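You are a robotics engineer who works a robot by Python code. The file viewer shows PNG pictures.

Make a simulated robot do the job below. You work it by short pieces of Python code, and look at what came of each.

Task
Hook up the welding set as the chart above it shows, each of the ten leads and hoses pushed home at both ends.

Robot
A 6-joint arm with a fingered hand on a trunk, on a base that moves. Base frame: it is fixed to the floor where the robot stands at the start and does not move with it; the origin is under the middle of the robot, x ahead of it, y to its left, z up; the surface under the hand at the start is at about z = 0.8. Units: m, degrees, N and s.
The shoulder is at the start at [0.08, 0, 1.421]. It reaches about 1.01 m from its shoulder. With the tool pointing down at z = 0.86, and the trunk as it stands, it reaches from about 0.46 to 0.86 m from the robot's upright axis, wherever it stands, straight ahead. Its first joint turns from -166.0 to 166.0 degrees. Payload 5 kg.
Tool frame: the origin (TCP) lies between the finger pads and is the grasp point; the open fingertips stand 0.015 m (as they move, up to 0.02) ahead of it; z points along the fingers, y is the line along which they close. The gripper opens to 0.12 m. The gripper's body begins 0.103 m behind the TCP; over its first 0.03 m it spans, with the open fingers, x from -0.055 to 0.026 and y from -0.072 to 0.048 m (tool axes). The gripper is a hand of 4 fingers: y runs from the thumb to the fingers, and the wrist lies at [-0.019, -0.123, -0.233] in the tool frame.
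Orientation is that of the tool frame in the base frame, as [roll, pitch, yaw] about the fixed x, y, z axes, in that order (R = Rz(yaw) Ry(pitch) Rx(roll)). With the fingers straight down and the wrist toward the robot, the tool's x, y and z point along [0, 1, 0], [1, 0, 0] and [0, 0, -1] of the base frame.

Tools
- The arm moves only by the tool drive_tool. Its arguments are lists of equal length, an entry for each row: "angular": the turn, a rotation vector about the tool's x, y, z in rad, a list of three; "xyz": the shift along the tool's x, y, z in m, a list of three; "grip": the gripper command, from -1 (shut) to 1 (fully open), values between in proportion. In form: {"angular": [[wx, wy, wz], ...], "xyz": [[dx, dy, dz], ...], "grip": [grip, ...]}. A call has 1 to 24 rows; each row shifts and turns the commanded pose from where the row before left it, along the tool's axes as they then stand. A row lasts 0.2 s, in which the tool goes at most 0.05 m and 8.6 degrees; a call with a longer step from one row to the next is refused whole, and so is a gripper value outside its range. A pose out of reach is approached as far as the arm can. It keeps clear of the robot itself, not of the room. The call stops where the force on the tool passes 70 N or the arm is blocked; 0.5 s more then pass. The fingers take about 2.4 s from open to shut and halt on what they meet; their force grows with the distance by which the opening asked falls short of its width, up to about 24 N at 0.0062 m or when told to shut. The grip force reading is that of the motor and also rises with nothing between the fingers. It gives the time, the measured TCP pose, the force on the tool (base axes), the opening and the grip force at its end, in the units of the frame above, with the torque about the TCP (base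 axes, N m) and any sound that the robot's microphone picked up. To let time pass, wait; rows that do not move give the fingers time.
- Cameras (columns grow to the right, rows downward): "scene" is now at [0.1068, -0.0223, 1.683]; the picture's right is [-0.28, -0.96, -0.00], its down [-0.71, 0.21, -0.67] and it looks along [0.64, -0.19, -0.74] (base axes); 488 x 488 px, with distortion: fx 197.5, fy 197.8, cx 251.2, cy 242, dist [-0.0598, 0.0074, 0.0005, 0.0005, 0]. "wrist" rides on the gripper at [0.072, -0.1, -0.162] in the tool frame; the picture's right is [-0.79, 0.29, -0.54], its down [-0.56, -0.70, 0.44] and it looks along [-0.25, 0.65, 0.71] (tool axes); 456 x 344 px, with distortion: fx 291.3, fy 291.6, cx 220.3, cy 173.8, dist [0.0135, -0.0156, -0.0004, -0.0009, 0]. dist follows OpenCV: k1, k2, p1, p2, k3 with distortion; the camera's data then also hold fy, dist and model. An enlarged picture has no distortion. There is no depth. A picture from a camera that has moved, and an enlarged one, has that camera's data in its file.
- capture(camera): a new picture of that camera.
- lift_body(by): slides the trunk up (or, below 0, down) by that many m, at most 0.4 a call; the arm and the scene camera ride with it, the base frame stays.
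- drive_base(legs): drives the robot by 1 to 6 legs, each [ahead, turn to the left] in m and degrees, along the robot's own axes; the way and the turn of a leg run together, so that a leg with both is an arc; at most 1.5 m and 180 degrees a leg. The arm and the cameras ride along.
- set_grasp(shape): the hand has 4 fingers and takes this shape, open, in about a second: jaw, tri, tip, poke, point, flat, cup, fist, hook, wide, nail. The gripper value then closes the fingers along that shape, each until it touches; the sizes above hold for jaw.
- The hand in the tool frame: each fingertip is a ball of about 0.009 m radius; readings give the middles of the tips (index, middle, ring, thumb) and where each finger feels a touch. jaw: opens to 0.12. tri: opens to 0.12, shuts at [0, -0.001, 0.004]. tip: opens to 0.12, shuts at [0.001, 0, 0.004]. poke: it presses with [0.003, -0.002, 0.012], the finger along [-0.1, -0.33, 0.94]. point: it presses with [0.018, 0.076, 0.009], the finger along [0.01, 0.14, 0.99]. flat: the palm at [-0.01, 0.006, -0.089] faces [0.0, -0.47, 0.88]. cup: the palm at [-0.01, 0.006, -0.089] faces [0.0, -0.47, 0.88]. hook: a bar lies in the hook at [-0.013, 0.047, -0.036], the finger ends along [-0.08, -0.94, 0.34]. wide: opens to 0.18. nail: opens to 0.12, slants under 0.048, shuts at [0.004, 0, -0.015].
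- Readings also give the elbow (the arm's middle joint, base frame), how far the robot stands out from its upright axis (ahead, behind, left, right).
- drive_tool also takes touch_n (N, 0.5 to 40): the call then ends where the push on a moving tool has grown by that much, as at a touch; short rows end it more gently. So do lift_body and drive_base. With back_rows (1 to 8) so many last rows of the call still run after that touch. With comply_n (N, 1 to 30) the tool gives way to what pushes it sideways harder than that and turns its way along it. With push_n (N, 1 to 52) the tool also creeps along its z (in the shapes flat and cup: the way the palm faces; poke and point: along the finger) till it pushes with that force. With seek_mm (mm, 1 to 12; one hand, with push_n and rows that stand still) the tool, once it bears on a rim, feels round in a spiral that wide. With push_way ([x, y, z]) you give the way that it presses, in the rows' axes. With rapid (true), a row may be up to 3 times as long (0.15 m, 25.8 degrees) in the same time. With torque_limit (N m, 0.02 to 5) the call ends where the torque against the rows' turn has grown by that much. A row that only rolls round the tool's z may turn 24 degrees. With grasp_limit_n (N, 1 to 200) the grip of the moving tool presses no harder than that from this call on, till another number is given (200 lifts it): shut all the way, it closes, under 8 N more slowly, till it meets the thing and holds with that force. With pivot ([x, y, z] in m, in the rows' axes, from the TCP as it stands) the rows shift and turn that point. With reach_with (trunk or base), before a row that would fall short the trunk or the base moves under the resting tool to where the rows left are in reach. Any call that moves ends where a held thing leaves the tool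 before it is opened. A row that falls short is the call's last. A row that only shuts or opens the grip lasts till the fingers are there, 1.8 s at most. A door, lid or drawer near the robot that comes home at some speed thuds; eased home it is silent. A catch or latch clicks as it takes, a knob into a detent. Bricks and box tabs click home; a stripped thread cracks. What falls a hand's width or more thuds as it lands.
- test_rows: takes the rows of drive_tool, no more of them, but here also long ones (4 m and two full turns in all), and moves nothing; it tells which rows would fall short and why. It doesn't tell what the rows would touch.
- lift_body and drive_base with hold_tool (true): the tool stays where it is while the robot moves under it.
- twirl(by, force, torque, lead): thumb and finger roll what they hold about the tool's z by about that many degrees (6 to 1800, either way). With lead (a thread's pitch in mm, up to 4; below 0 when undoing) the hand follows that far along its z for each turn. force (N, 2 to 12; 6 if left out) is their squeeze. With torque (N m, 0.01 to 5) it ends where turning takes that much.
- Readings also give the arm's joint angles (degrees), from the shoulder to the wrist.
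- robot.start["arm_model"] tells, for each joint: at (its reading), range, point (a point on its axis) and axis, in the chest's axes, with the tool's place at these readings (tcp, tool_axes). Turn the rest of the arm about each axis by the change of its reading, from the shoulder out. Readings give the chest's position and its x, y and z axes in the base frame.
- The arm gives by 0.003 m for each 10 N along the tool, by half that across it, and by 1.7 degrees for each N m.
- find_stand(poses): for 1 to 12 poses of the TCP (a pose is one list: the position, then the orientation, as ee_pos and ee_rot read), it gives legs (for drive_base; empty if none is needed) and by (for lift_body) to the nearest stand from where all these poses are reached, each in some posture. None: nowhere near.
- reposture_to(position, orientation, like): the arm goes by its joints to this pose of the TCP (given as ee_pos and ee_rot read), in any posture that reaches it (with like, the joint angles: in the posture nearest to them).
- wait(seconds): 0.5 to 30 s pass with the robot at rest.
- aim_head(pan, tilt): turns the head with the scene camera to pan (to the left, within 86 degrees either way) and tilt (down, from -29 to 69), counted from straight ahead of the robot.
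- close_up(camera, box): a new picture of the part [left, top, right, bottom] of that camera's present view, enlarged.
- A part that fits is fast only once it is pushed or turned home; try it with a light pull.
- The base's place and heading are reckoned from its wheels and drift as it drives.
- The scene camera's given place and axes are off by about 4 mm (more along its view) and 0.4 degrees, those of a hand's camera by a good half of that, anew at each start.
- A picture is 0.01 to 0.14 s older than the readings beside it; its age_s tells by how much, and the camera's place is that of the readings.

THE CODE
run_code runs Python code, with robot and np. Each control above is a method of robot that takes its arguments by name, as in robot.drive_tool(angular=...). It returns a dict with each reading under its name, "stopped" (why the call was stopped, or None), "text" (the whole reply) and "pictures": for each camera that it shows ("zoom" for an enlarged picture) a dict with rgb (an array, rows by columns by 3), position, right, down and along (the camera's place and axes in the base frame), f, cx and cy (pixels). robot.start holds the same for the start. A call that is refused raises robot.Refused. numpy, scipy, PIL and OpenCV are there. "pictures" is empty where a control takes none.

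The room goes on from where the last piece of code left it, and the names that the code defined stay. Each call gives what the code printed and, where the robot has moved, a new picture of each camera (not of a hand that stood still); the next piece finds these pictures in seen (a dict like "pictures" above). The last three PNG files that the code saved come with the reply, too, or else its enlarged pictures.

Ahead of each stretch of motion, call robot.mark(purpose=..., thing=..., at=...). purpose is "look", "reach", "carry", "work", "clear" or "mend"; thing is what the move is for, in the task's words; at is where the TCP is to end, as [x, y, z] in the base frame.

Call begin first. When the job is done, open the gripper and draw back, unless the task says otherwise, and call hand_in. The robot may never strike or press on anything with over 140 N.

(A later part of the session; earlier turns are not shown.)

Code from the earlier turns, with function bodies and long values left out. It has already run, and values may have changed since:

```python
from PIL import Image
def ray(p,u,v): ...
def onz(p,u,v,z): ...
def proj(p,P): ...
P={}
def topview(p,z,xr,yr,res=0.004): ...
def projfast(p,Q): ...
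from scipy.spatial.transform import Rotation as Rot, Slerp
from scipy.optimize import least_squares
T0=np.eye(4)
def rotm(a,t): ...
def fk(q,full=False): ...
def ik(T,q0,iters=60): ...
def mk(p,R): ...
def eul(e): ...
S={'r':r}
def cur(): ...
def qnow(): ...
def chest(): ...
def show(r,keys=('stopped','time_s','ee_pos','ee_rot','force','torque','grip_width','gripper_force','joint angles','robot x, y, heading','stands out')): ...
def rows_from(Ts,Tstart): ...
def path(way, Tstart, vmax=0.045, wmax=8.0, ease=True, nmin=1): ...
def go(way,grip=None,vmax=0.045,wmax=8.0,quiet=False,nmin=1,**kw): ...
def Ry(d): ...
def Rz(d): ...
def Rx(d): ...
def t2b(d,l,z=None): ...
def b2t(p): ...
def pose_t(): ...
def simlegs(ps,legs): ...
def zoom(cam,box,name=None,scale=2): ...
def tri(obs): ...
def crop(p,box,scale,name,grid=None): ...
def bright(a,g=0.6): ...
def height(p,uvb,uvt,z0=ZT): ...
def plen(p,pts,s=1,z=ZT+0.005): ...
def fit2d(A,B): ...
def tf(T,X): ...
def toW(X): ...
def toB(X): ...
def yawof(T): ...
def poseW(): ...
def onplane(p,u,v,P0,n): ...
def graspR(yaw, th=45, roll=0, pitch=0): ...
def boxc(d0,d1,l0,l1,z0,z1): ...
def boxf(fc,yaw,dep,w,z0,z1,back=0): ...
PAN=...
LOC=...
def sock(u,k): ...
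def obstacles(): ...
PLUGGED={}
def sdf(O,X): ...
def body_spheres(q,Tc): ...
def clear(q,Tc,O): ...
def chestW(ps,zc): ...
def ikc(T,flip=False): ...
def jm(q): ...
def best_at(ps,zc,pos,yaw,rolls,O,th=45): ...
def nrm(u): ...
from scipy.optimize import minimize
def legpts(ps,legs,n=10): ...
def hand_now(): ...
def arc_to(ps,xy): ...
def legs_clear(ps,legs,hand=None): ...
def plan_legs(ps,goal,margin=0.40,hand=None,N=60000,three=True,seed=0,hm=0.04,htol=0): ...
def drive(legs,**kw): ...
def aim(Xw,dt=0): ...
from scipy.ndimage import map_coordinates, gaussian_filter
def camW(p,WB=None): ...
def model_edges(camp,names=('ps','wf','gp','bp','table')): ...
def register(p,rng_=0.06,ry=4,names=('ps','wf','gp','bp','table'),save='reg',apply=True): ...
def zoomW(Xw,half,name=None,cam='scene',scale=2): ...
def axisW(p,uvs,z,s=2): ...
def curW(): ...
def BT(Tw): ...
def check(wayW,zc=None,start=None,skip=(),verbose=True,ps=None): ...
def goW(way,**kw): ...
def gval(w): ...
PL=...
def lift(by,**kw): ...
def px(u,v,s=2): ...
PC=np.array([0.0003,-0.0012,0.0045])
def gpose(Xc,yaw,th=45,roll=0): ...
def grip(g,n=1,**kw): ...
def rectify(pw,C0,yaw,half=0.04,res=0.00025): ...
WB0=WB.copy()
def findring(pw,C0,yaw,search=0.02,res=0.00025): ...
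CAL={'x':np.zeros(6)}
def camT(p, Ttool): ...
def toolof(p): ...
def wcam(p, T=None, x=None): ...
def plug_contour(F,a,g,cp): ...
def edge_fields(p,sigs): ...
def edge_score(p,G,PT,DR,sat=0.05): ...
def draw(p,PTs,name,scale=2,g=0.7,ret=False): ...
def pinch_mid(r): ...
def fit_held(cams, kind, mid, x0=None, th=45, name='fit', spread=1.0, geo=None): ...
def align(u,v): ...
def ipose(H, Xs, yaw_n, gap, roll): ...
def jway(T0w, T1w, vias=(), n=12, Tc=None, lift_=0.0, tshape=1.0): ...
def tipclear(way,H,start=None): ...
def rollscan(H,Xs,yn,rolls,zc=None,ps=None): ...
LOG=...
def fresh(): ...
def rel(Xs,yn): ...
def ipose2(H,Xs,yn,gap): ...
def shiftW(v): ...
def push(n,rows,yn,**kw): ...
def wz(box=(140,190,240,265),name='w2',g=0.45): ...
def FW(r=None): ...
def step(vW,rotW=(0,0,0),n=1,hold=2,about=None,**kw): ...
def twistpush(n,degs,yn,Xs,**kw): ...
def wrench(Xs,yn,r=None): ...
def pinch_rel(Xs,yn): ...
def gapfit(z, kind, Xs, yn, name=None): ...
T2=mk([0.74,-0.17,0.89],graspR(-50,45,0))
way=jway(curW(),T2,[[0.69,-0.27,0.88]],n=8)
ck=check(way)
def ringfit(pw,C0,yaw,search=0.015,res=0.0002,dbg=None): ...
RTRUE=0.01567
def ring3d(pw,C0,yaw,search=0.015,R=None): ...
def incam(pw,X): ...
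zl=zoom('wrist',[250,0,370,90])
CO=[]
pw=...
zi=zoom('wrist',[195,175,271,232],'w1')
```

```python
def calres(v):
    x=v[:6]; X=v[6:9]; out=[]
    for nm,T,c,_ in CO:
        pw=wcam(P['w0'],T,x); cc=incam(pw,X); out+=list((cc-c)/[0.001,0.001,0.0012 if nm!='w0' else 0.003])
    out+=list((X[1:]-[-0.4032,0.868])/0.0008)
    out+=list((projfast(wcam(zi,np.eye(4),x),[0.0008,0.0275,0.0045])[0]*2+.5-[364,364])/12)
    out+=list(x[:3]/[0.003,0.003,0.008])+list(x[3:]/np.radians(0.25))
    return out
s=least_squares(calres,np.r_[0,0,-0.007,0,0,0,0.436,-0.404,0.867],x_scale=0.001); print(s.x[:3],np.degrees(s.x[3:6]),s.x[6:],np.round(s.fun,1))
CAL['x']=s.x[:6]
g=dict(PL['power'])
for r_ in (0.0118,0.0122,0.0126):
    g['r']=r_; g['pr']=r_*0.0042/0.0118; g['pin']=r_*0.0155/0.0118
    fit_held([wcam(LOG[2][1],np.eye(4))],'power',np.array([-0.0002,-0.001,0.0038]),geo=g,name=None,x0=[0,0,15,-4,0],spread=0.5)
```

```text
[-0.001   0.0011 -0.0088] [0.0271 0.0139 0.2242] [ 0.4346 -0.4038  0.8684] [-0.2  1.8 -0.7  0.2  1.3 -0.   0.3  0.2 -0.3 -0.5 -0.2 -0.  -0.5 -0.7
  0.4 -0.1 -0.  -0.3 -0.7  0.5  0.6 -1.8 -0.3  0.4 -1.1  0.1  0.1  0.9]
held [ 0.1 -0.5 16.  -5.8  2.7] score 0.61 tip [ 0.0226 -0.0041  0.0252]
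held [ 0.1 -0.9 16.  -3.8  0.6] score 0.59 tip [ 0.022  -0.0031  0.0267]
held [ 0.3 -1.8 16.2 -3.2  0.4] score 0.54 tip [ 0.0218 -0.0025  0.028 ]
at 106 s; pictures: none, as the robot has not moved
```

```python
ZT=0.8005
PL['power'].update(r=0.012,pin=0.016)
for u in PAN: PAN[u]['o'][2]=ZT
PAN['bp']['o'][:2]=[0.4346,-0.4045]; LOC['bp']={'FAN':(0,.2495),'SENSE':(0,.1587),'EARTH':(0,.0679)}
PLUGGED['bp EARTH']=(sock('bp','EARTH'),0.0)
def obstacles():
    O={'table':boxc(0,0.9,-1.49,0,0.76,ZT),
    'ps':boxf(PAN['ps']['o'],PAN['ps']['yaw'],0.39,0.30,ZT,1.1595),'psh':boxf(PAN['ps']['o'],PAN['ps']['yaw'],0.17,0.02,ZT,1.21,0.11),
    'wf':boxf(PAN['wf']['o'],PAN['wf']['yaw'],0.378,0.27,ZT,1.0275),'wfh':boxf(PAN['wf']['o'],PAN['wf']['yaw'],0.17,0.02,ZT,1.077,0.105),
    'gp':boxc(0.35,0.44,-1.27,-1.152,ZT,1.0305),'bp':boxc(0.345,0.434,-0.466,-0.348,ZT,1.1305),
    'chart':boxc(0.36,0.385,-1.35,-0.83,1.135,1.49),'post':boxc(0.34,0.37,-1.36,-1.33,ZT,1.47),
    'spipe':boxc(0.03,0.345,-0.42,-0.398,ZT,0.865),'cpipe':boxc(0.03,0.35,-1.22,-1.2,ZT,0.98),
    'pillar':boxc(-1.0,-0.14,-2.3,-1.60,0,3),'legFR':boxc(0.8,0.86,-0.1,-0.035,0,0.76),'legFL':boxc(0.8,0.86,-1.455,-1.39,0,0.76)}
    for k,(X,yaw) in PLUGGED.items():
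        O['plug '+k]=boxf(X+Rz(yaw)[:,0]*0.055,yaw,0.055,0.022,X[2]-0.011,X[2]+0.011)
    return O
SCAL=-0.0065
def camW(p,WB=None):
    WB=S['WB'] if WB is None else WB; q=dict(p); pos=np.array(p['position'])
    if p['rgb'].shape[0]==488: pos=pos+SCAL*np.array(p['along'])
    else: q=wcam(p) if not p.get('cal') else q; pos=np.array(q['position'])
    q['position']=tf(WB,pos)
    for k in ('right','down','along'): q[k]=WB[:3,:3]@np.array(q[k])
    q['cal']=True; return q
_wcam=wcam
def wcam(p,T=None,x=None):
    q=_wcam(p,T,x); q['cal']=True; return q
def plug_contour2(F,a,g,cp):
    PT,DR,_=plug_contour(F,a,g,cp); v=cp-F; v=v-a*(v@a); v/=np.linalg.norm(v); w=np.cross(a,v); E=[PT];D=[DR]
    for sg in (-1,1):
        A=F-a*g['body']+sg*w*g['r']; B=F-a*(g['body']+g['cone'])+sg*w*g['r']*0.42; t=np.linspace(0.2,0.8,4)[:,None]
        E.append(A+(B-A)*t); D.append(np.tile((B-A)/np.linalg.norm(B-A),(4,1)))
    return np.vstack(E),np.vstack(D)
def fit_lying(pws,kind,Xf,yaw,rng_=0.005,ry=8,name='fit',freez=False,geo=None):
    # Xf: middle of the body's front face
    g=PL[kind] if geo is None else geo; Xf=np.array(Xf,float)
    if not freez: Xf=np.r_[Xf[:2],ZT+g['r']]
    GS=[edge_fields(p,[max(1,p['f']/np.linalg.norm(p['position']-Xf)*0.0012),max(0.8,p['f']/np.linalg.norm(p['position']-Xf)*0.0004)]) for p in pws]
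    def pose(x): return Xf+np.r_[x[:2],x[3] if freez else 0]/1000,Rz(yaw+x[2])@Ry(-x[4] if freez else 0)[:,0]
    def cost(x,lv):
        F,a=pose(x); return -sum(edge_score(p,G[lv],*plug_contour2(F,a,g,p['position']),0.07).mean() for p,G in zip(pws,GS))
    rs=np.random.default_rng(0); m=5 if freez else 3; sp=np.array([rng_*1000,rng_*1000,ry,rng_*1000,ry])[:m]; X0=rs.uniform(-1,1,(500*(m-2),m))*sp; X0[0]=0; out=[]
    for x in X0[np.argsort([cost(x,0) for x in X0])[:4]]:
        for lv,st in ((0,1),(1,0.4)):
            r=minimize(cost,x,args=(lv,),method='Nelder-Mead',options=dict(initial_simplex=np.vstack([x,x+np.diag([1,1,2,1,2][:m])*st]),xatol=.03,fatol=2e-4)); x=r.x
        out.append((r.fun,x))
    f,x=min(out,key=lambda t:t[0]); F,a=pose(x); print('lying F',F,'yaw %.1f'%(yaw+x[2]),'shift',x.round(1),'score %.2f'%(-f/len(pws)))
    if name:
        ims=[draw(p,[plug_contour2(F,a,g,p['position'])[0]],None,ret=True) for p in pws]; Hh=max(i.shape[0] for i in ims)
        Image.fromarray(np.hstack([np.pad(i,((0,Hh-i.shape[0]),(0,0),(0,0))) for i in ims])).save(name+'.png')
    return dict(F=F,a=a,yaw=yaw+x[2],kind=kind)
z=zoomW([0.33,-0.26,0.81],40,'s1')
zy=zoom('wrist',[140,205,240,280],'w1')
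```

```text
at 106 s; pictures: s1.png, w1.png
```

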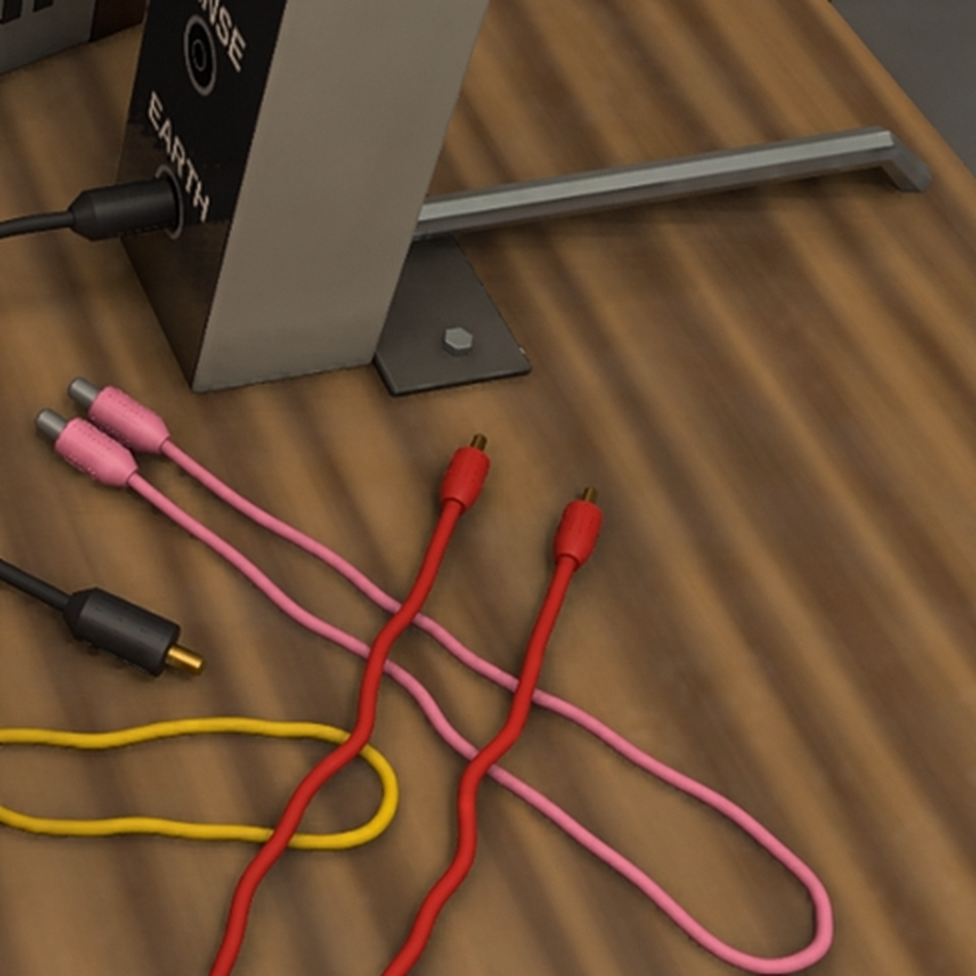

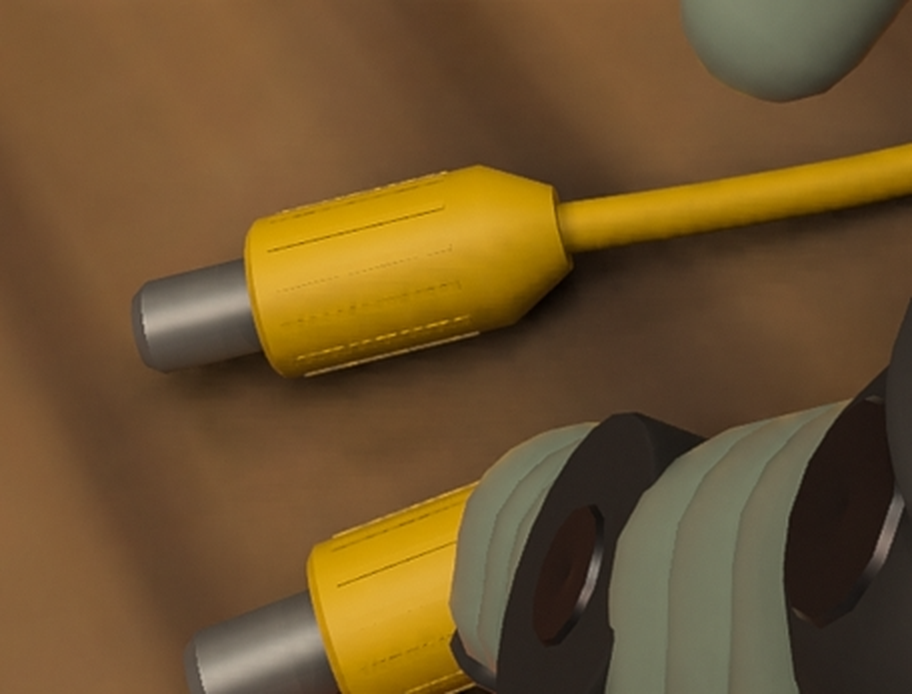

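```python
def dims(p,uvs,dpx,r_):
    X=axisW(p,uvs,ZT+r_); pw=camW(p); k=(X[1]-pw['position'])@pw['along']/p['f']/2
    print([np.linalg.norm(X[i]-X[i+1]).round(4) for i in range(len(X)-1)],'dia',np.array(dpx)*k,'F',X[1],'yaw',np.degrees(np.arctan2(*(X[0]-X[-1])[[1,0]])).round(1)); return X[1],np.degrees(np.arctan2(*(X[0]-X[-1])[[1,0]]))
Fy,yy=dims(P['w1'],[(146,327),(274,298),(497,246),(563,226)],[166,94],0.0105)
Fr1,yr1=dims(P['s1'],[(481,437),(473,460),(460,491),(455,504)],[38,15],0.0085)
Fr2,yr2=dims(P['s1'],[(591,490),(584,513),(572,546),(568,558)],[39,15],0.0085)
```

```text
[np.float64(0.0154), np.float64(0.0269), np.float64(0.008)] dia [0.0194 0.011 ] F [ 0.7676 -0.2537  0.811 ] yaw -23.9
[np.float64(0.0148), np.float64(0.02), np.float64(0.0082)] dia [0.0171 0.0067] F [ 0.3273 -0.2768  0.809 ] yaw -130.0
[np.float64(0.0142), np.float64(0.0204), np.float64(0.0072)] dia [0.0172 0.0066] F [ 0.2921 -0.2393  0.809 ] yaw -130.0
at 106 s; pictures: none, as the robot has not moved
```

```python
PL['ctrl']=dict(r=0.0097,body=0.027,cone=0.008,pin=0.0155,pr=0.0055); PL['hose']=dict(r=0.0085,body=0.022,cone=0.008,pin=0.015,pr=0.0033)
SG={'power':0.030,'ctrl':0.022,'hose':0.019}
ZPC=ZT+0.0112
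def grasp_poses(L,back=0.055,up=0.042,side=0.0,th=45):
    Xc=L['F']-L['a']*SG[L['kind']]+Rz(L['yaw'])@np.array([0,-side,0]); Xc[2]=max(Xc[2],ZPC)
    G=gpose(Xc,L['yaw'],th); Tp=G.copy(); Tp[:3,3]+=-L['a']*back+[0,0,up]; return G,Tp
L=fit_lying([camW(P['s1'])],'hose',Fr1,yr1,name=None)
G,Tp=grasp_poses(L)
way=jway(curW(),Tp,[[0.55,-0.18,0.95]],n=8)
ck=check(way+[G])
if ck and ck[0]>3 and ck[1]>0.004:
    robot.mark(purpose='reach',thing='red hose, first plug',at=toB(G[:3,3]).tolist())
    r=goW(way,grip=gval(0.030),vmax=0.04)
    p=fresh(); z=zoomW(L['F']-L['a']*0.01,50,'w1',cam='wrist')
```

```text
lying F [ 0.3281 -0.2769  0.809 ] yaw -130.8 shift [ 0.8 -0.  -0.8] score 0.60
joint margin 14 [ 44.  -7. 121.   9. -64.  50.] clear 0.012 ('table', 'ring') max step 8 end q [ 47.  36.  44. -56. -58. 140.]
stopped: None | time_s: 109.1 | ee_pos: [0.9444, 0.368, 0.8542] | ee_rot: [179.9, -45.3, -152.8] | force: [0.3, 0.4, -0.4] | torque: [-0.01, -0.01, -0.01] | grip_width: 0.0306 | gripper_force: 0.0 | joint angles: [46.2, 23.8, 0.0, 70.6, -50.1, -68.0, 126.9] | robot x, y, heading: [1.581, 0.7671, -93.8] | stands out: [0.518, 0.296, 0.338, 0.638]
  err mm [-1.9313  2.2536 -2.4698] deg 0.31
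at 109 s; pictures: scene, wrist, w1.png
```

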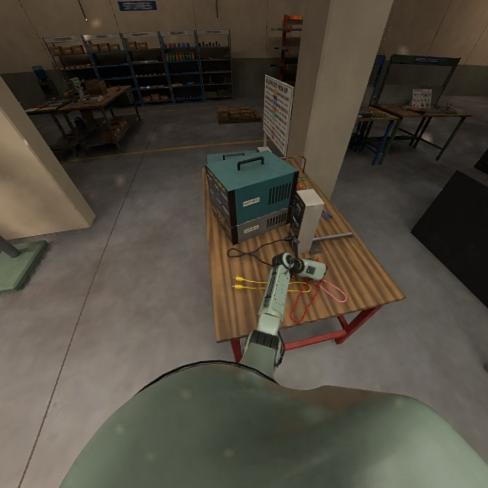

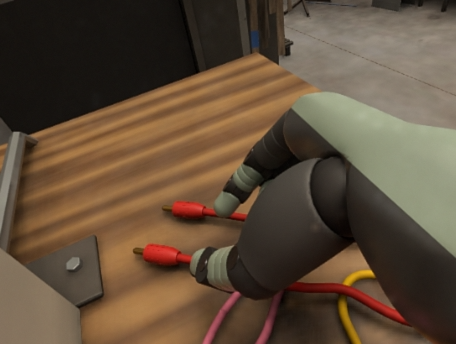

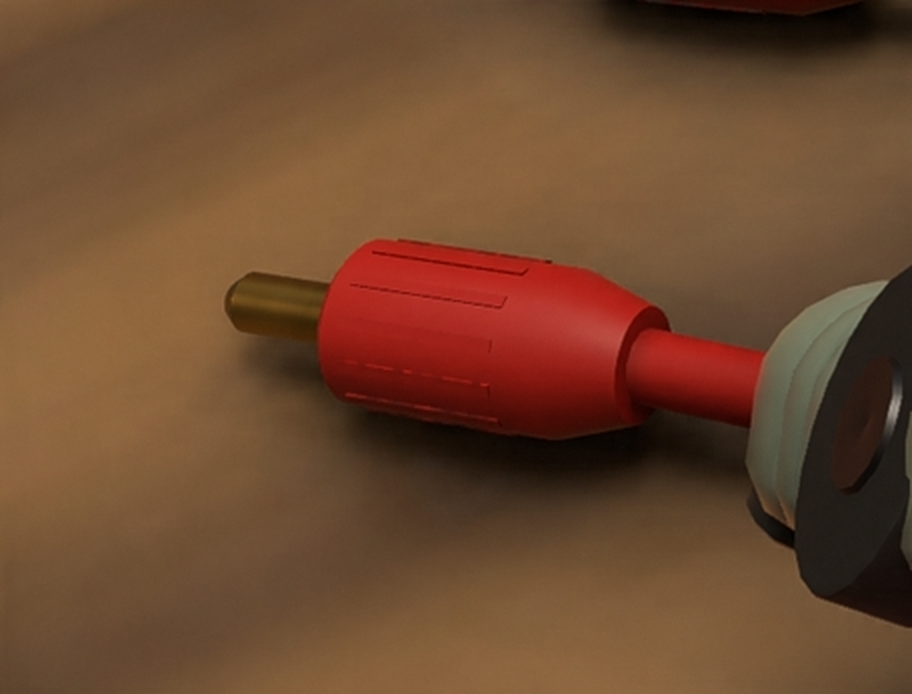

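```python
def sync(p):
    T=toolof(p); S['r']=dict(S['r']); S['r']['ee_pos']=T[:3,3].round(5).tolist(); S['r']['ee_rot']=Rot.from_matrix(T[:3,:3]).as_euler('xyz',degrees=True).round(3).tolist()
def zoom(cam,box,name=None,scale=2):
    z=robot.close_up(camera=cam,box=[int(b) for b in box])['pictures']['zoom']
    if cam=='wrist': sync(z)
    if name:
        P[name]=z
        if scale: Image.fromarray(z['rgb']).resize((z['rgb'].shape[1]*scale,z['rgb'].shape[0]*scale),Image.BICUBIC).save(name+'.png')
    return z
_=dims(P['w1'],[(236,302),(358,319),(567,352),(645,365)],[163,60],0.0085)
z=zoomW(L['F']-L['a']*0.01,50,'w1',cam='wrist',scale=0)
PL['hose']=dict(r=0.0084,body=0.0225,cone=0.008,pin=0.015,pr=0.0032)
L2=fit_lying([camW(z)],'hose',L['F'],L['yaw'])
```

```text
[np.float64(0.0138), np.float64(0.0229), np.float64(0.0083)] dia [0.016  0.0059] F [ 0.3266 -0.2773  0.809 ] yaw -128.8
lying F [ 0.3272 -0.2764  0.8089] yaw -129.2 shift [-0.9  0.4  1.6] score 0.66
at 109 s; pictures: fit.png
```

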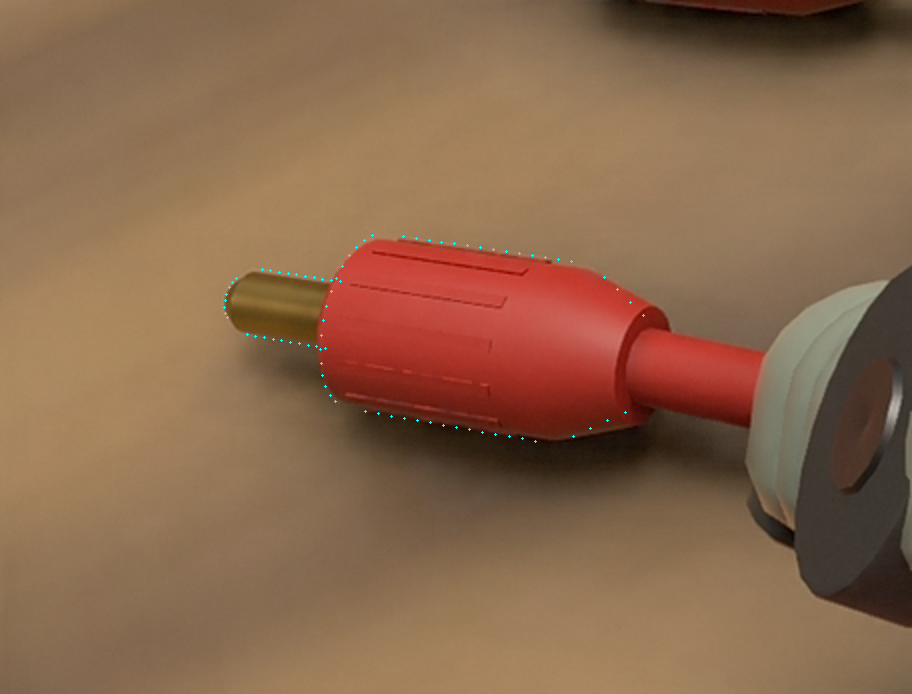

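```python
PL['hose']=dict(r=0.0082,body=0.023,cone=0.008,pin=0.0145,pr=0.003)
def pick(L,thing,side=0.0,lift_=0.06,back=0.0,roll=None,th=45,ds=0.0,limit=None):
    Xc=L['F']-L['a']*(SG[L['kind']]+ds)+Rz(L['yaw'])@np.array([0,-side,0]); z0=L.get('z0',ZT); Xc[2]=max(Xc[2],z0+0.0110)
    G=gpose(Xc,L['yaw'],th,(3 if L['kind']!='power' else 0) if roll is None else roll)
    T1=G.copy(); T1[:3,3]+=-L['a']*0.008+[0,0,0.026]; T2=G.copy(); T2[2,3]+=0.012; T3=G.copy(); T3[2,3]-=0.003
    robot.mark(purpose='reach',thing=thing,at=toB(G[:3,3]).tolist())
    r=goW([T1,T2],vmax=0.02,quiet=True); Tc=T2
    r=robot.drive_tool(angular=[[0,0,0]]*3,xyz=[(G[:3,:3].T@[0,0,-0.005]).tolist()]*3,grip=[S['grip']]*3,touch_n=3); S['r']=r
    print('down:',r['stopped'] and r['stopped'][:20],'Pc err mm',(tf(curW(),PC)-Xc).round(4)*1000,'touch',r.get('touch'))
    return G
def close_lift(thing,dest,v):
    r=grip(-1,n=1)
    robot.mark(purpose='carry',thing=thing,at=toB(dest).tolist())
    r=goW(shiftW(v),vmax=0.02,quiet=True); print('lift:',r['stopped'],r['grip_width'],r['gripper_force'],r['fingertips'][0],r['fingertips'][3],r.get('touch'),r['force']); return r
def held(kind,x0=None,name='fit',spread=1.0):
    z=zoom('wrist',[140,180,280,286],'w1',scale=0)
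    return fit_held([wcam(z,np.eye(4))],kind,pinch_mid(S['r']),x0=[0,0,SG[kind]*1000-3,-3,0] if x0 is None else x0,name=name,spread=spread)
G=pick(L2,'red hose, first plug')
r=close_lift('red hose to COOLER: RETURN',sock('ps','RETURN'),[0.015,0.018,0.05])
H=held('hose')
```

```text
down: stopped in row 3: th Pc err mm [ 3.5 -1.4 -0.1] touch [[-0.0064, 0.0248, 0.0135], None, None, None]
stopped: None | time_s: 113.3 | ee_pos: [0.8996, 0.3389, 0.8153] | force: [-0.4, 0.1, -0.1] | grip_width: 0.0104 | gripper_force: 10.5 | fingertips: [[0.0017, 0.0137, 0.0045], [-0.0112, -0.0047, -0.0625], [-0.0324, -0.0078, -0.0724], [0.0001, -0.0164, 0.004]] | touch: [[0.0004, 0.0086, 0.0052], None, None, [-0.0001, -0.0072, 0.0033]]
lift: None 0.0118 10.9 [0.0024, 0.0126, 0.0049] [0.0001, -0.0164, 0.004] [[0.0026, 0.0075, 0.0051], None, None, [-0.0001, -0.0098, 0.0039]] [0.7, -0.2, -0.2]
held [-0.5 -1.2 18.6 -3.9  2.8] score 0.77 tip [ 0.0249 -0.0039  0.0276]
at 115 s; pictures: scene, wrist, fit.png
```

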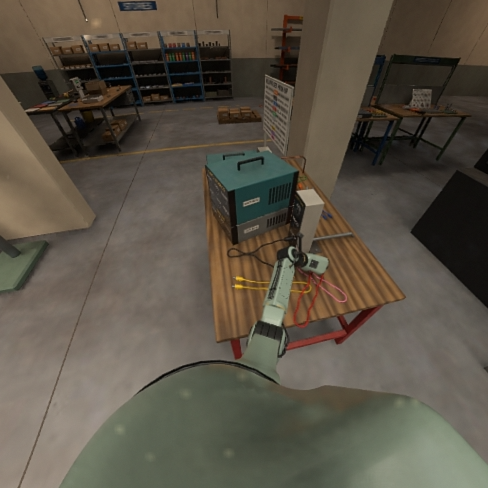

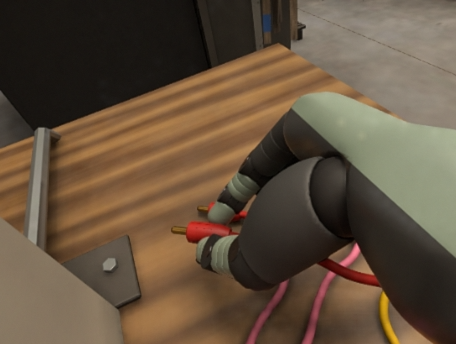

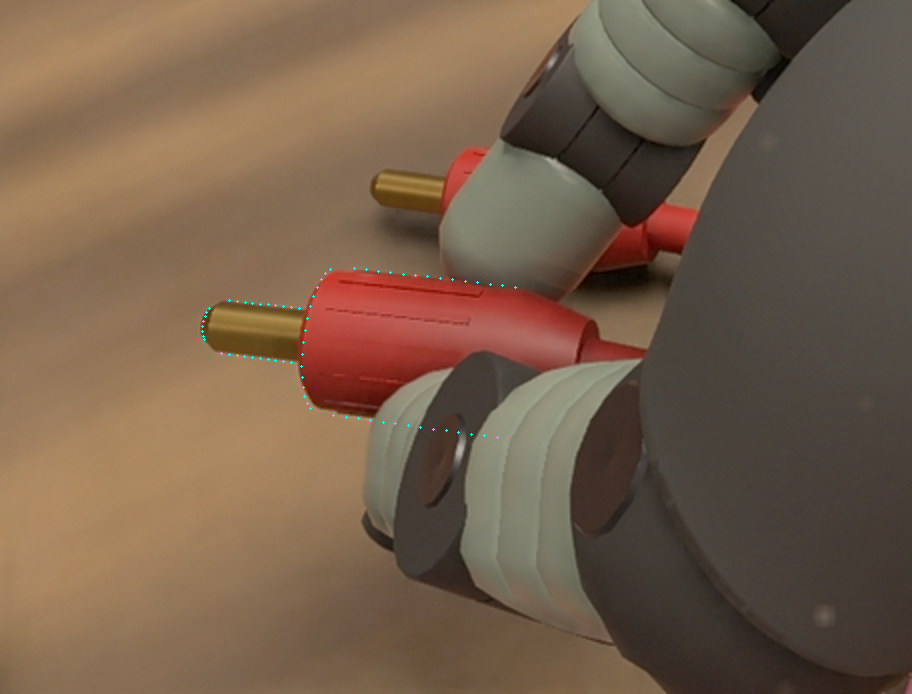

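```python
def holdcheck(Tw,legs,zc=None):
    zc=S['r']['chest position'][2] if zc is None else zc; O=obstacles(); out=[]
    for ps in legpts(poseW(),legs,5):
        q=ikc(np.linalg.inv(chestW(ps,zc))@Tw)
        if q is None: print(ps.round(2),'unreach'); continue
        c=clear(q,chestW(ps,zc),O); print(ps.round(2),q.round(0),'m %.0f c %.3f'%(jm(q),c[0]),c[1:3])
    print('floor clearance',legs_clear(poseW(),legs)[0])
Th=mk([0.72,-0.25,0.95],graspR(-125,45,0))
legs=[[0,77],[0.83,-95],[0.47,-6]]
holdcheck(Th,legs)
way=jway(curW(),Th,[[0.5,-0.22,0.97]],n=6); check(way); tipclear(way,H)
```

```text
Traceback (most recent call last):
  File "code64", line 11, in <module>
    holdcheck(Th,legs)
    ~~~~~~~~~^^^^^^^^^
  File "code64", line 5, in holdcheck
    q=ikc(np.linalg.inv(chestW(ps,zc))@Tw)
  File "code20", line 49, in ikc
    c=(D*D-L1*L1-L2*L2)/(2*L1*L2)
                 ~~^~~
TypeError: unsupported operand type(s) for *: 'dict' and 'dict'
at 115 s; pictures: none, as the robot has not moved
```

```python
def _mk_ikc():
    _T,_p,_a=fk(np.zeros(6),True); WT=np.linalg.inv(_T)[:3]@np.r_[_p[4],1]; R0z=_T[:3,:3]
    L1v=(_p[2]-_p[1])[[0,2]]; L2v=(_p[4]-_p[2])[[0,2]]; L1=np.linalg.norm(L1v); L2=np.linalg.norm(L2v); A1=np.arctan2(L1v[0],-L1v[1]); A2=np.arctan2(L2v[0],-L2v[1])
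    def ikc(T,flip=False):
        w=T[:3,:3]@WT+T[:3,3]-[0.08,0,0]; q1=-np.arctan2(w[1],w[0]); rr=np.hypot(w[0],w[1]); D=np.hypot(rr,w[2])
        c=(D*D-L1*L1-L2*L2)/(2*L1*L2)
        if abs(c)>1: return None
        g=np.arccos(c); al=np.arctan2(rr,-w[2])-np.arctan2(L2*np.sin(g),L1+L2*np.cos(g))
        q2=al-A1; q3=g+A1-A2
        R3=rotm([0,0,-1],q1)@rotm([0,-1,0],q2+q3); M=R3.T@T[:3,:3]@R0z.T
        b=np.arccos(np.clip(M[2,2],-1,1)); a=np.arctan2(M[1,2],M[0,2]); cc=np.arctan2(M[2,1],-M[2,0])
        if flip: a,b,cc=a+np.pi,-b,cc+np.pi
        q=np.degrees([q1,q2,q3,-a,-b,-cc]); return (q+180)%360-180
    return ikc
ikc=_mk_ikc(); print(ikc(T0))
holdcheck(Th,legs)
way=jway(curW(),Th,[[0.5,-0.22,0.97]],n=6); check(way); tipclear(way,H)
```

```text
[ 36.5536  29.1413  89.0872  21.0085 -87.2324 -31.6959]
[  0.82   0.39 -56.35] [  26.   20.   93.  -57. -102.  129.] m 13 c 0.147 ('table', 'ring')
[  0.82   0.39 -40.95] [  44.   22.   90.  -57. -100.  129.] m 15 c 0.147 ('table', 'ring')
[  0.82   0.39 -25.55] [ 61.  24.  86. -56. -98. 130.] m 17 c 0.147 ('table', 'ring')
[  0.82   0.39 -10.15] [ 77.  27.  82. -56. -96. 131.] m 19 c 0.147 ('table', 'ring')
[0.82 0.39 5.25] [ 92.  30.  76. -56. -95. 132.] m 20 c 0.147 ('table', 'ring')
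[  0.98   0.38 -13.75] [ 90.  27.  82. -50. -83. 121.] m 32 c 0.147 ('table', 'ring')
[  1.13   0.32 -32.75] [ 89.  23.  88. -41. -73. 107.] m 42 c 0.147 ('table', 'ring')
[  1.25   0.2  -51.75] [ 89.  19.  95. -28. -65.  91.] m 40 c 0.147 ('table', 'ring')
[  1.33   0.06 -70.75] [ 89.  15. 100. -11. -61.  71.] m 35 c 0.147 ('table', 'ring')
[  1.36  -0.1  -89.75] [ 91.  11. 105.   9. -62.  49.] m 30 c 0.147 ('table', 'ring')
[  1.36  -0.2  -90.95] [102.  13. 103.  20. -64.  37.] m 32 c 0.148 ('table', 'ring')
[  1.36  -0.29 -92.15] [112.  16.  98.  29. -67.  27.] m 37 c 0.147 ('table', 'ring')
[  1.35  -0.39 -93.35] [121.  22.  90.  37. -69.  17.] m 43 c 0.147 ('table', 'ring')
[  1.35  -0.48 -94.55] [128.  29.  78.  43. -71.   7.] m 36 c 0.147 ('table', 'ring')
[  1.34  -0.57 -95.75] [134.  39.  60.  48. -70.  -4.] m 30 c 0.147 ('table', 'ring')
floor clearance 0.38789927860860457
joint margin 11 [   8.   19.   94.  -58. -104.  130.] clear 0.066 ('table', 'ring') max step 4 end q [   8.   19.   94.  -58. -104.  130.]
tip clear 0.065 table 0 / 40
at 115 s; pictures: none, as the robot has not moved
```

```python
Th=mk([0.72,-0.29,0.96],graspR(-135,45,0))
legs=[[0,80],[0.92,-97],[0.46,-20]]
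print(legpts(poseW(),legs,1),legs_clear(poseW(),legs))
way=jway(curW(),Th,[[0.5,-0.22,0.97]],n=6); ck=check(way)
if ck[0]>5:
    r=goW(way,vmax=0.035); print(r['fingertips'][0],r['fingertips'][3])
    r=drive(legs,hold_tool=True); show(r)
    r=aim([0.72,-0.55,0.92])
```

```text
[[   0.8155    0.3926    8.245 ]
 [   1.4367   -0.1334  -88.755 ]
 [   1.367    -0.5857 -108.755 ]] (np.float64(0.3926237492674548), 1)
joint margin 6 [   9.   30.   77.  -59. -109.  140.] clear 0.067 ('table', 'ring') max step 4 end q [   9.   30.   77.  -59. -109.  140.]
stopped: None | time_s: 117.7 | ee_pos: [1.2345, 0.1725, 0.9596] | ee_rot: [-179.7, -45.0, -156.8] | force: [0.6, -0.6, -1.0] | torque: [0.0, 0.05, 0.01] | grip_width: 0.0094 | gripper_force: 23.8 | joint angles: [9.0, 29.8, 0.0, 78.8, -58.8, -108.7, 139.1] | robot x, y, heading: [1.581, 0.7671, -93.8] | stands out: [0.702, 0.296, 0.338, 0.338]
  err mm [-1.8039  2.386  -0.4   ] deg 0.5
[0.0025, 0.0126, 0.0043] [0.0006, -0.0141, 0.0016]
stopped: stopped in leg 1: the held thing left the tool; the commanded pose is now the measured one | time_s: 121.2 | ee_pos: [1.2439, 0.1674, 0.9592] | force: [-0.8, -0.3, -0.2] | robot x, y, heading: [1.5791, 0.7682, -89.4]
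  W [  0.8133   0.393  -67.355 ]
stopped: stopped in leg 1: the held thing left the tool; the commanded pose is now the measured one | time_s: 121.2 | ee_pos: [1.2439, 0.1674, 0.9592] | ee_rot: [-179.5, -44.9, -156.4] | force: [-0.8, -0.3, -0.2] | torque: [0.0, -0.01, -0.01] | grip_width: 0.0 | gripper_force: 24.0 | joint angles: [12.9, 30.0, 0.0, 78.4, -58.5, -108.6, 139.3] | robot x, y, heading: [1.5791, 0.7682, -89.4] | stands out: [0.698, 0.296, 0.338, 0.362]
at 122 s; pictures: scene, wrist
```

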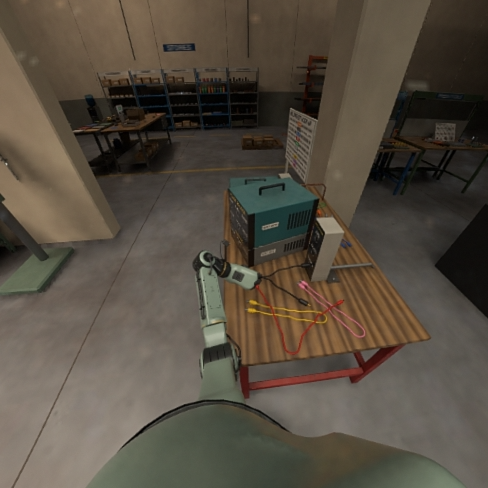

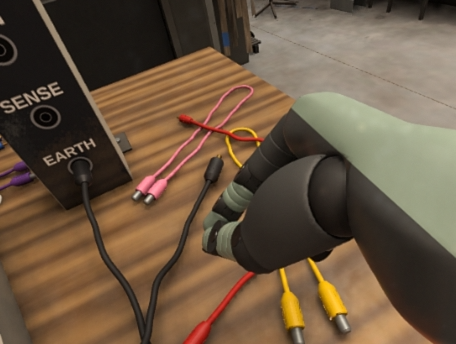

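```python
print(S['r']['text'])
z=zoomW([0.55,-0.45,0.9],110); register(z,rng_=0.01,ry=1.5,save=None); print(poseW())
z=zoomW([0.68,-0.3,0.81],45,'s1')
z=zoom('wrist',[130,254,250,344],'w1')
```

```text
time_s: 122.3
ee_pos: [1.244, 0.1674, 0.9591]
ee_rot: [-179.5, -44.9, -156.4]
force: [0.2, 0.5, 1.2]
torque: [0.03, 0.0, -0.01]
grip_width: 0.0
gripper_force: 24.4
shape: tip
fingertips: [[0.0033, 0.0053, 0.0047], [-0.0117, -0.0025, -0.0703], [-0.0327, -0.0049, -0.0775], [-0.0009, -0.0052, 0.0033]]
joint angles: [12.9, 30.0, 0.0, 78.4, -58.5, -108.6, 139.3]
elbow: [1.5278, 0.4565, 1.0377]
trunk travel left (down, up): [-0.653, 0.187]
robot x, y, heading: [1.5791, 0.7682, -89.4]
stands out: [0.698, 0.296, 0.338, 0.362]
chest position: [1.5806, 0.7673, 1.3754]
chest axes: [[0.0066, -1.0, -0.0001], [1.0, 0.0066, 0.0001], [-0.0001, -0.0001, 1.0]]
head pan, tilt: [-28.2, 40.6]
register [-0.0004 -0.0034  0.0301] score 0.654
[  0.8128   0.3896 -67.3249]
at 122 s; pictures: s1.png, w1.png
```

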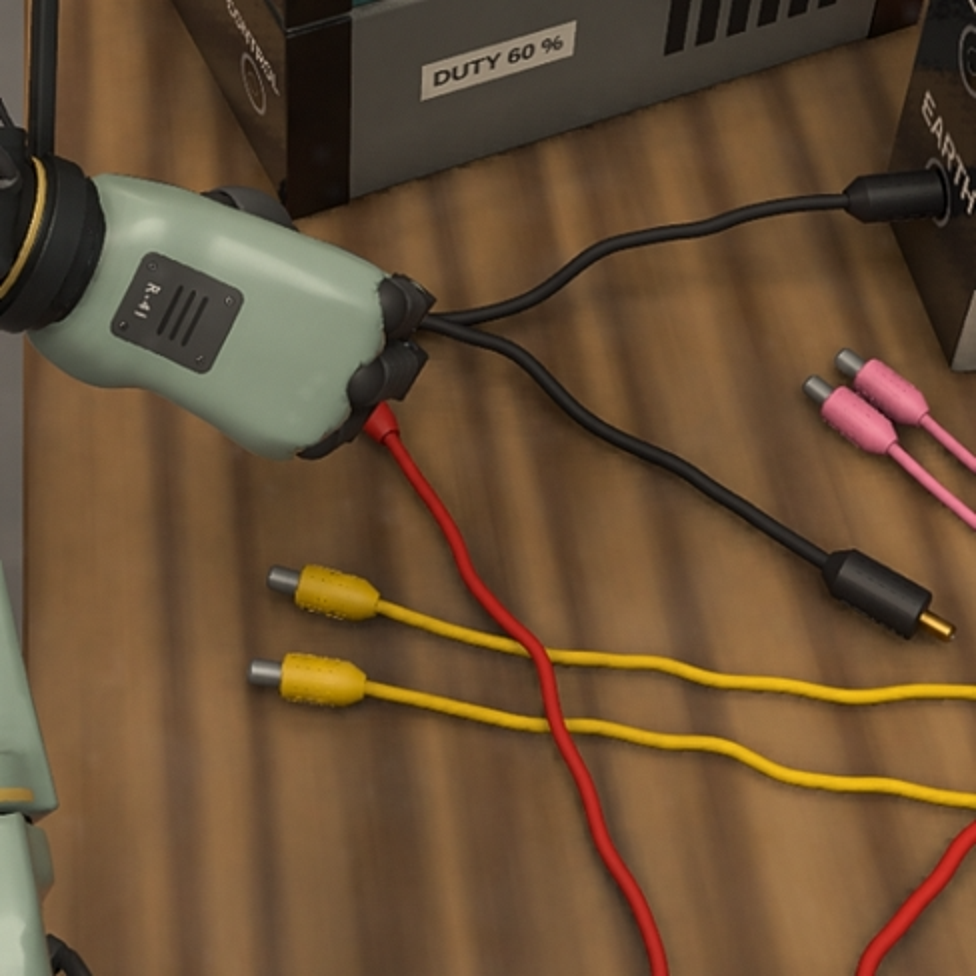

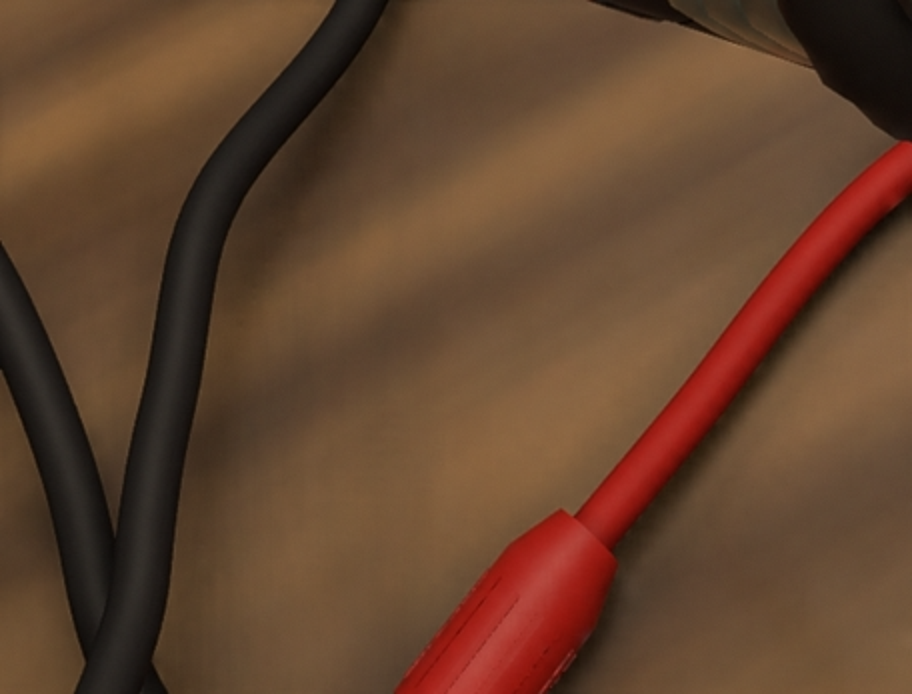

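```python
SG['hose']=0.016; SG['ctrl']=0.019; SG['power']=0.027
X=axisW(P['w1'],[(472,694),(586,534)],ZT+0.0082); a=(X[0]-X[1]); a/=np.linalg.norm(a); yaw=np.degrees(np.arctan2(a[1],a[0])); print(X,yaw)
L=dict(F=X[1]+a*0.031,a=a,yaw=yaw,kind='hose')
def approach(L,thing,vias=(),n=8,w=None,purpose='reach',vmax=0.04,minc=0.004,**kw):
    G,Tp=grasp_poses(L,**kw); way=jway(curW(),Tp,vias,n=n); ck=check(way+[G])
    if not(ck and ck[0]>3 and ck[1]>minc and ck[2]<25): print('NOT MOVED'); return None
    robot.mark(purpose=purpose,thing=thing,at=toB(G[:3,3]).tolist())
    r=goW(way,grip=gval(2*PL[L['kind']]['r']+0.013 if w is None else w),vmax=vmax)
    if r['stopped']: return None
    z=zoomW(L['F']-L['a']*0.01,55,'w1',cam='wrist',scale=0)
    return fit_lying([camW(z)],L['kind'],L['F'],L['yaw'],rng_=0.007,ry=10)
Lr=approach(L,'red hose, first plug',purpose='mend',n=5)
```

```text
[array([ 0.7276, -0.355 ,  0.8087]), array([ 0.7173, -0.3328,  0.8087])] -65.10044984593861
joint margin 7 [  13.   29.   80.  -58. -108.  137.] clear 0.012 ('table', 'ring') max step 7 end q [ 34.  11.  83. -14. -39.  76.]
stopped: None | time_s: 125.1 | ee_pos: [1.2169, 0.1755, 0.8554] | ee_rot: [-179.8, -45.1, -87.3] | force: [-0.7, -0.8, 0.8] | torque: [0.03, 0.0, 0.01] | grip_width: 0.0282 | gripper_force: 0.1 | joint angles: [37.8, 4.5, 0.0, 97.8, -7.2, -47.1, 67.7] | robot x, y, heading: [1.5791, 0.7682, -89.4] | stands out: [0.608, 0.296, 0.338, 0.422]
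  err mm [ 1.1259 -2.4368 -1.2698] deg 0.17
lying F [ 0.7295 -0.3624  0.8087] yaw -67.0 shift [-0.9 -1.5 -1.9] score 0.65
at 125 s; pictures: scene, wrist, fit.png
```

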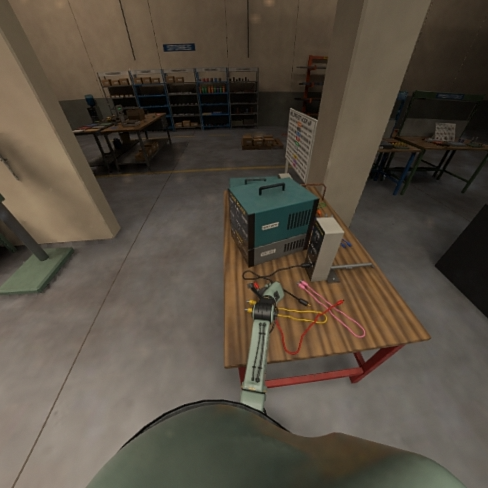

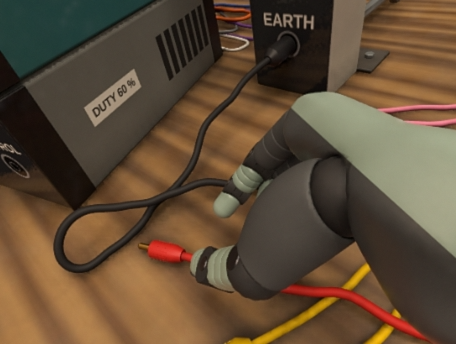

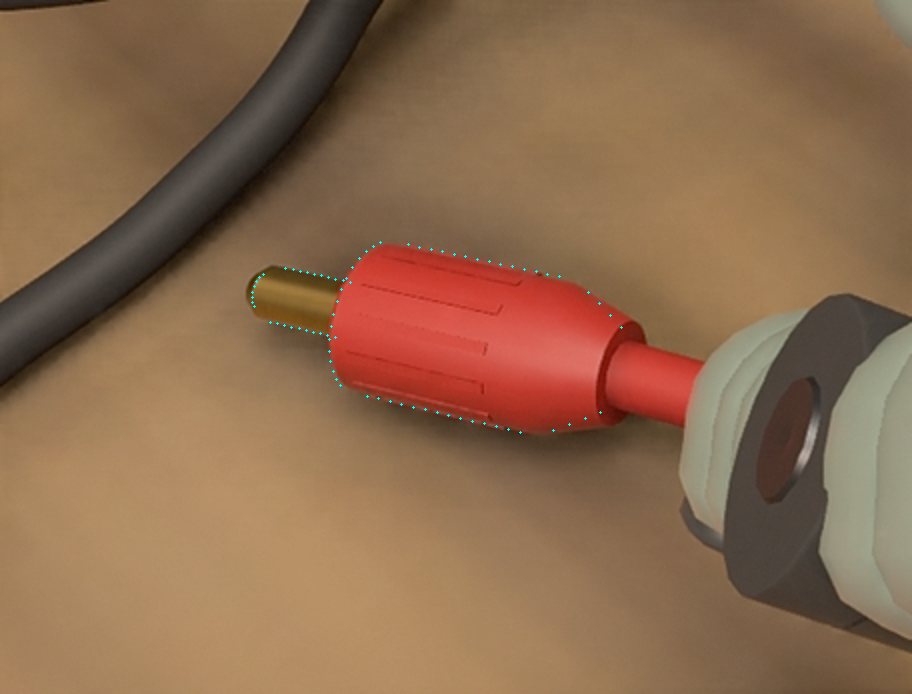

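```python
PL['hose']['pin']=0.015
def where(L):
    z=zoom('wrist',[140,180,280,286],'w1',scale=0); L3=fit_lying([camW(z)],L['kind'],L['F'],L['yaw'],rng_=0.004,ry=5)
    v=Rz(-L3['yaw'])@(tf(curW(),PC)-L3['F'])*1000; print('pinch: behind face %.1f, left %.1f, above axis %.1f'%(-v[0],v[1],v[2])); return L3,v
G=pick(Lr,'red hose, first plug',roll=1)
L3,v=where(Lr)
```

```text
down: stopped in row 3: th Pc err mm [ 0.3 -0.3  0.4] touch [None, None, None, [-0.0068, -0.0277, 0.0148]]
lying F [ 0.7302 -0.3627  0.8087] yaw -67.0 shift [ 0.7 -0.3  0. ] score 0.58
pinch: behind face 16.4, left -1.4, above axis 3.1
at 128 s; pictures: scene, wrist, fit.png
```

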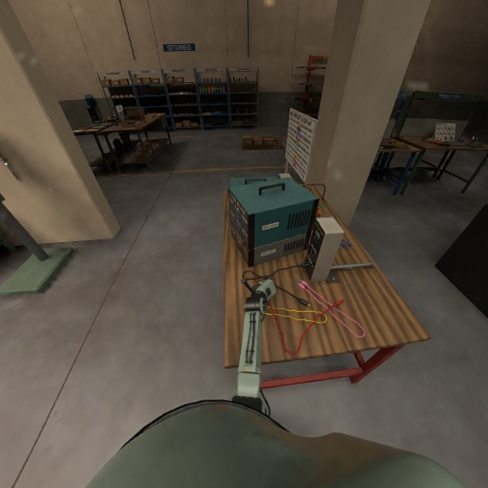

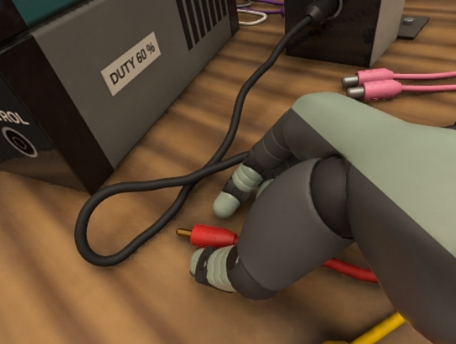

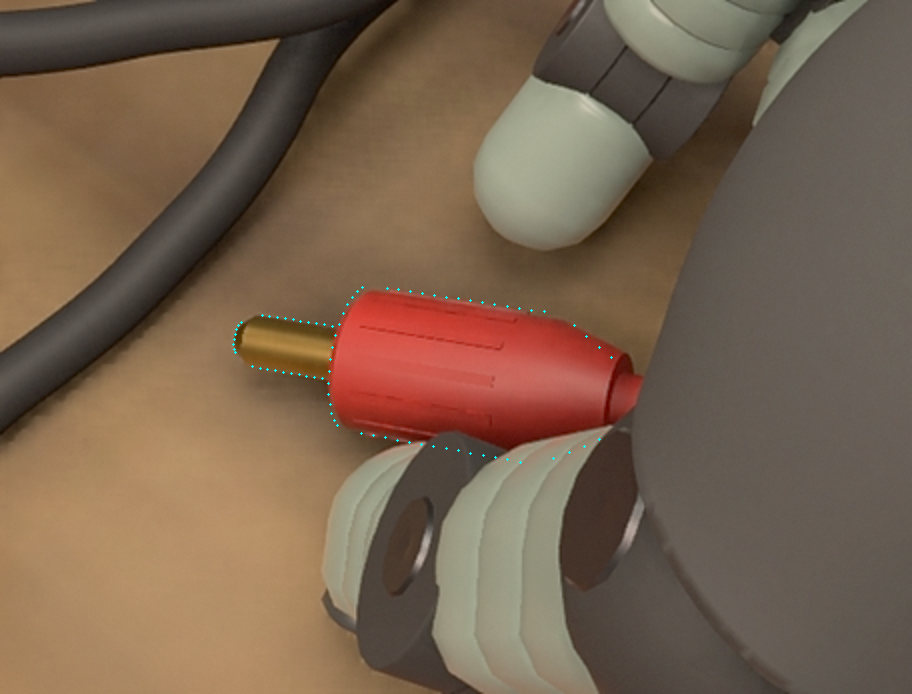

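```python
def close_lift(thing,dest,v,press=0.003,limit=12):
    R=curW()[:3,:3]; S['grip']=-1
    r=robot.drive_tool(angular=[[0,0,0]]*3,xyz=[(R.T@[0,0,-press]).tolist(),[0,0,0],[0,0,0]],grip=[-1]*3,grasp_limit_n=limit); S['r']=r
    print('close:',r['stopped'],r['time_s'],r['grip_width'],r['gripper_force'],r['fingertips'][0],r['fingertips'][3],r.get('touch'),r['force'])
    robot.mark(purpose='carry',thing=thing,at=toB(dest).tolist())
    r=goW(shiftW(v),vmax=0.02,quiet=True); print('lift:',r['stopped'],r['grip_width'],r['gripper_force'],r['fingertips'][0],r['fingertips'][3],r.get('touch'),r['force']); return r
r=close_lift('red hose to COOLER: RETURN',sock('ps','RETURN'),[0.0,0.015,0.06])
H=held('hose')
```

```text
close: None 129.0 0.0056 10.3 [0.0016, 0.0141, 0.0058] [0.0028, -0.0173, 0.0057] [[-0.0017, 0.0113, 0.0099], None, None, [-0.002, -0.0138, 0.0101]] [0.9, 1.9, 4.4]
lift: None 0.0087 4.9 [0.002, 0.0129, 0.0038] [0.0001, -0.0167, 0.0047] [[0.0008, 0.0074, 0.0046], None, None, [0.0001, -0.0085, 0.0055]] [-0.1, 0.5, -1.6]
held [-1.4 -1.3 14.6 -4.1  5.1] score 0.64 tip [ 0.0222 -0.004   0.0249]
at 131 s; pictures: scene, wrist, fit.png
```

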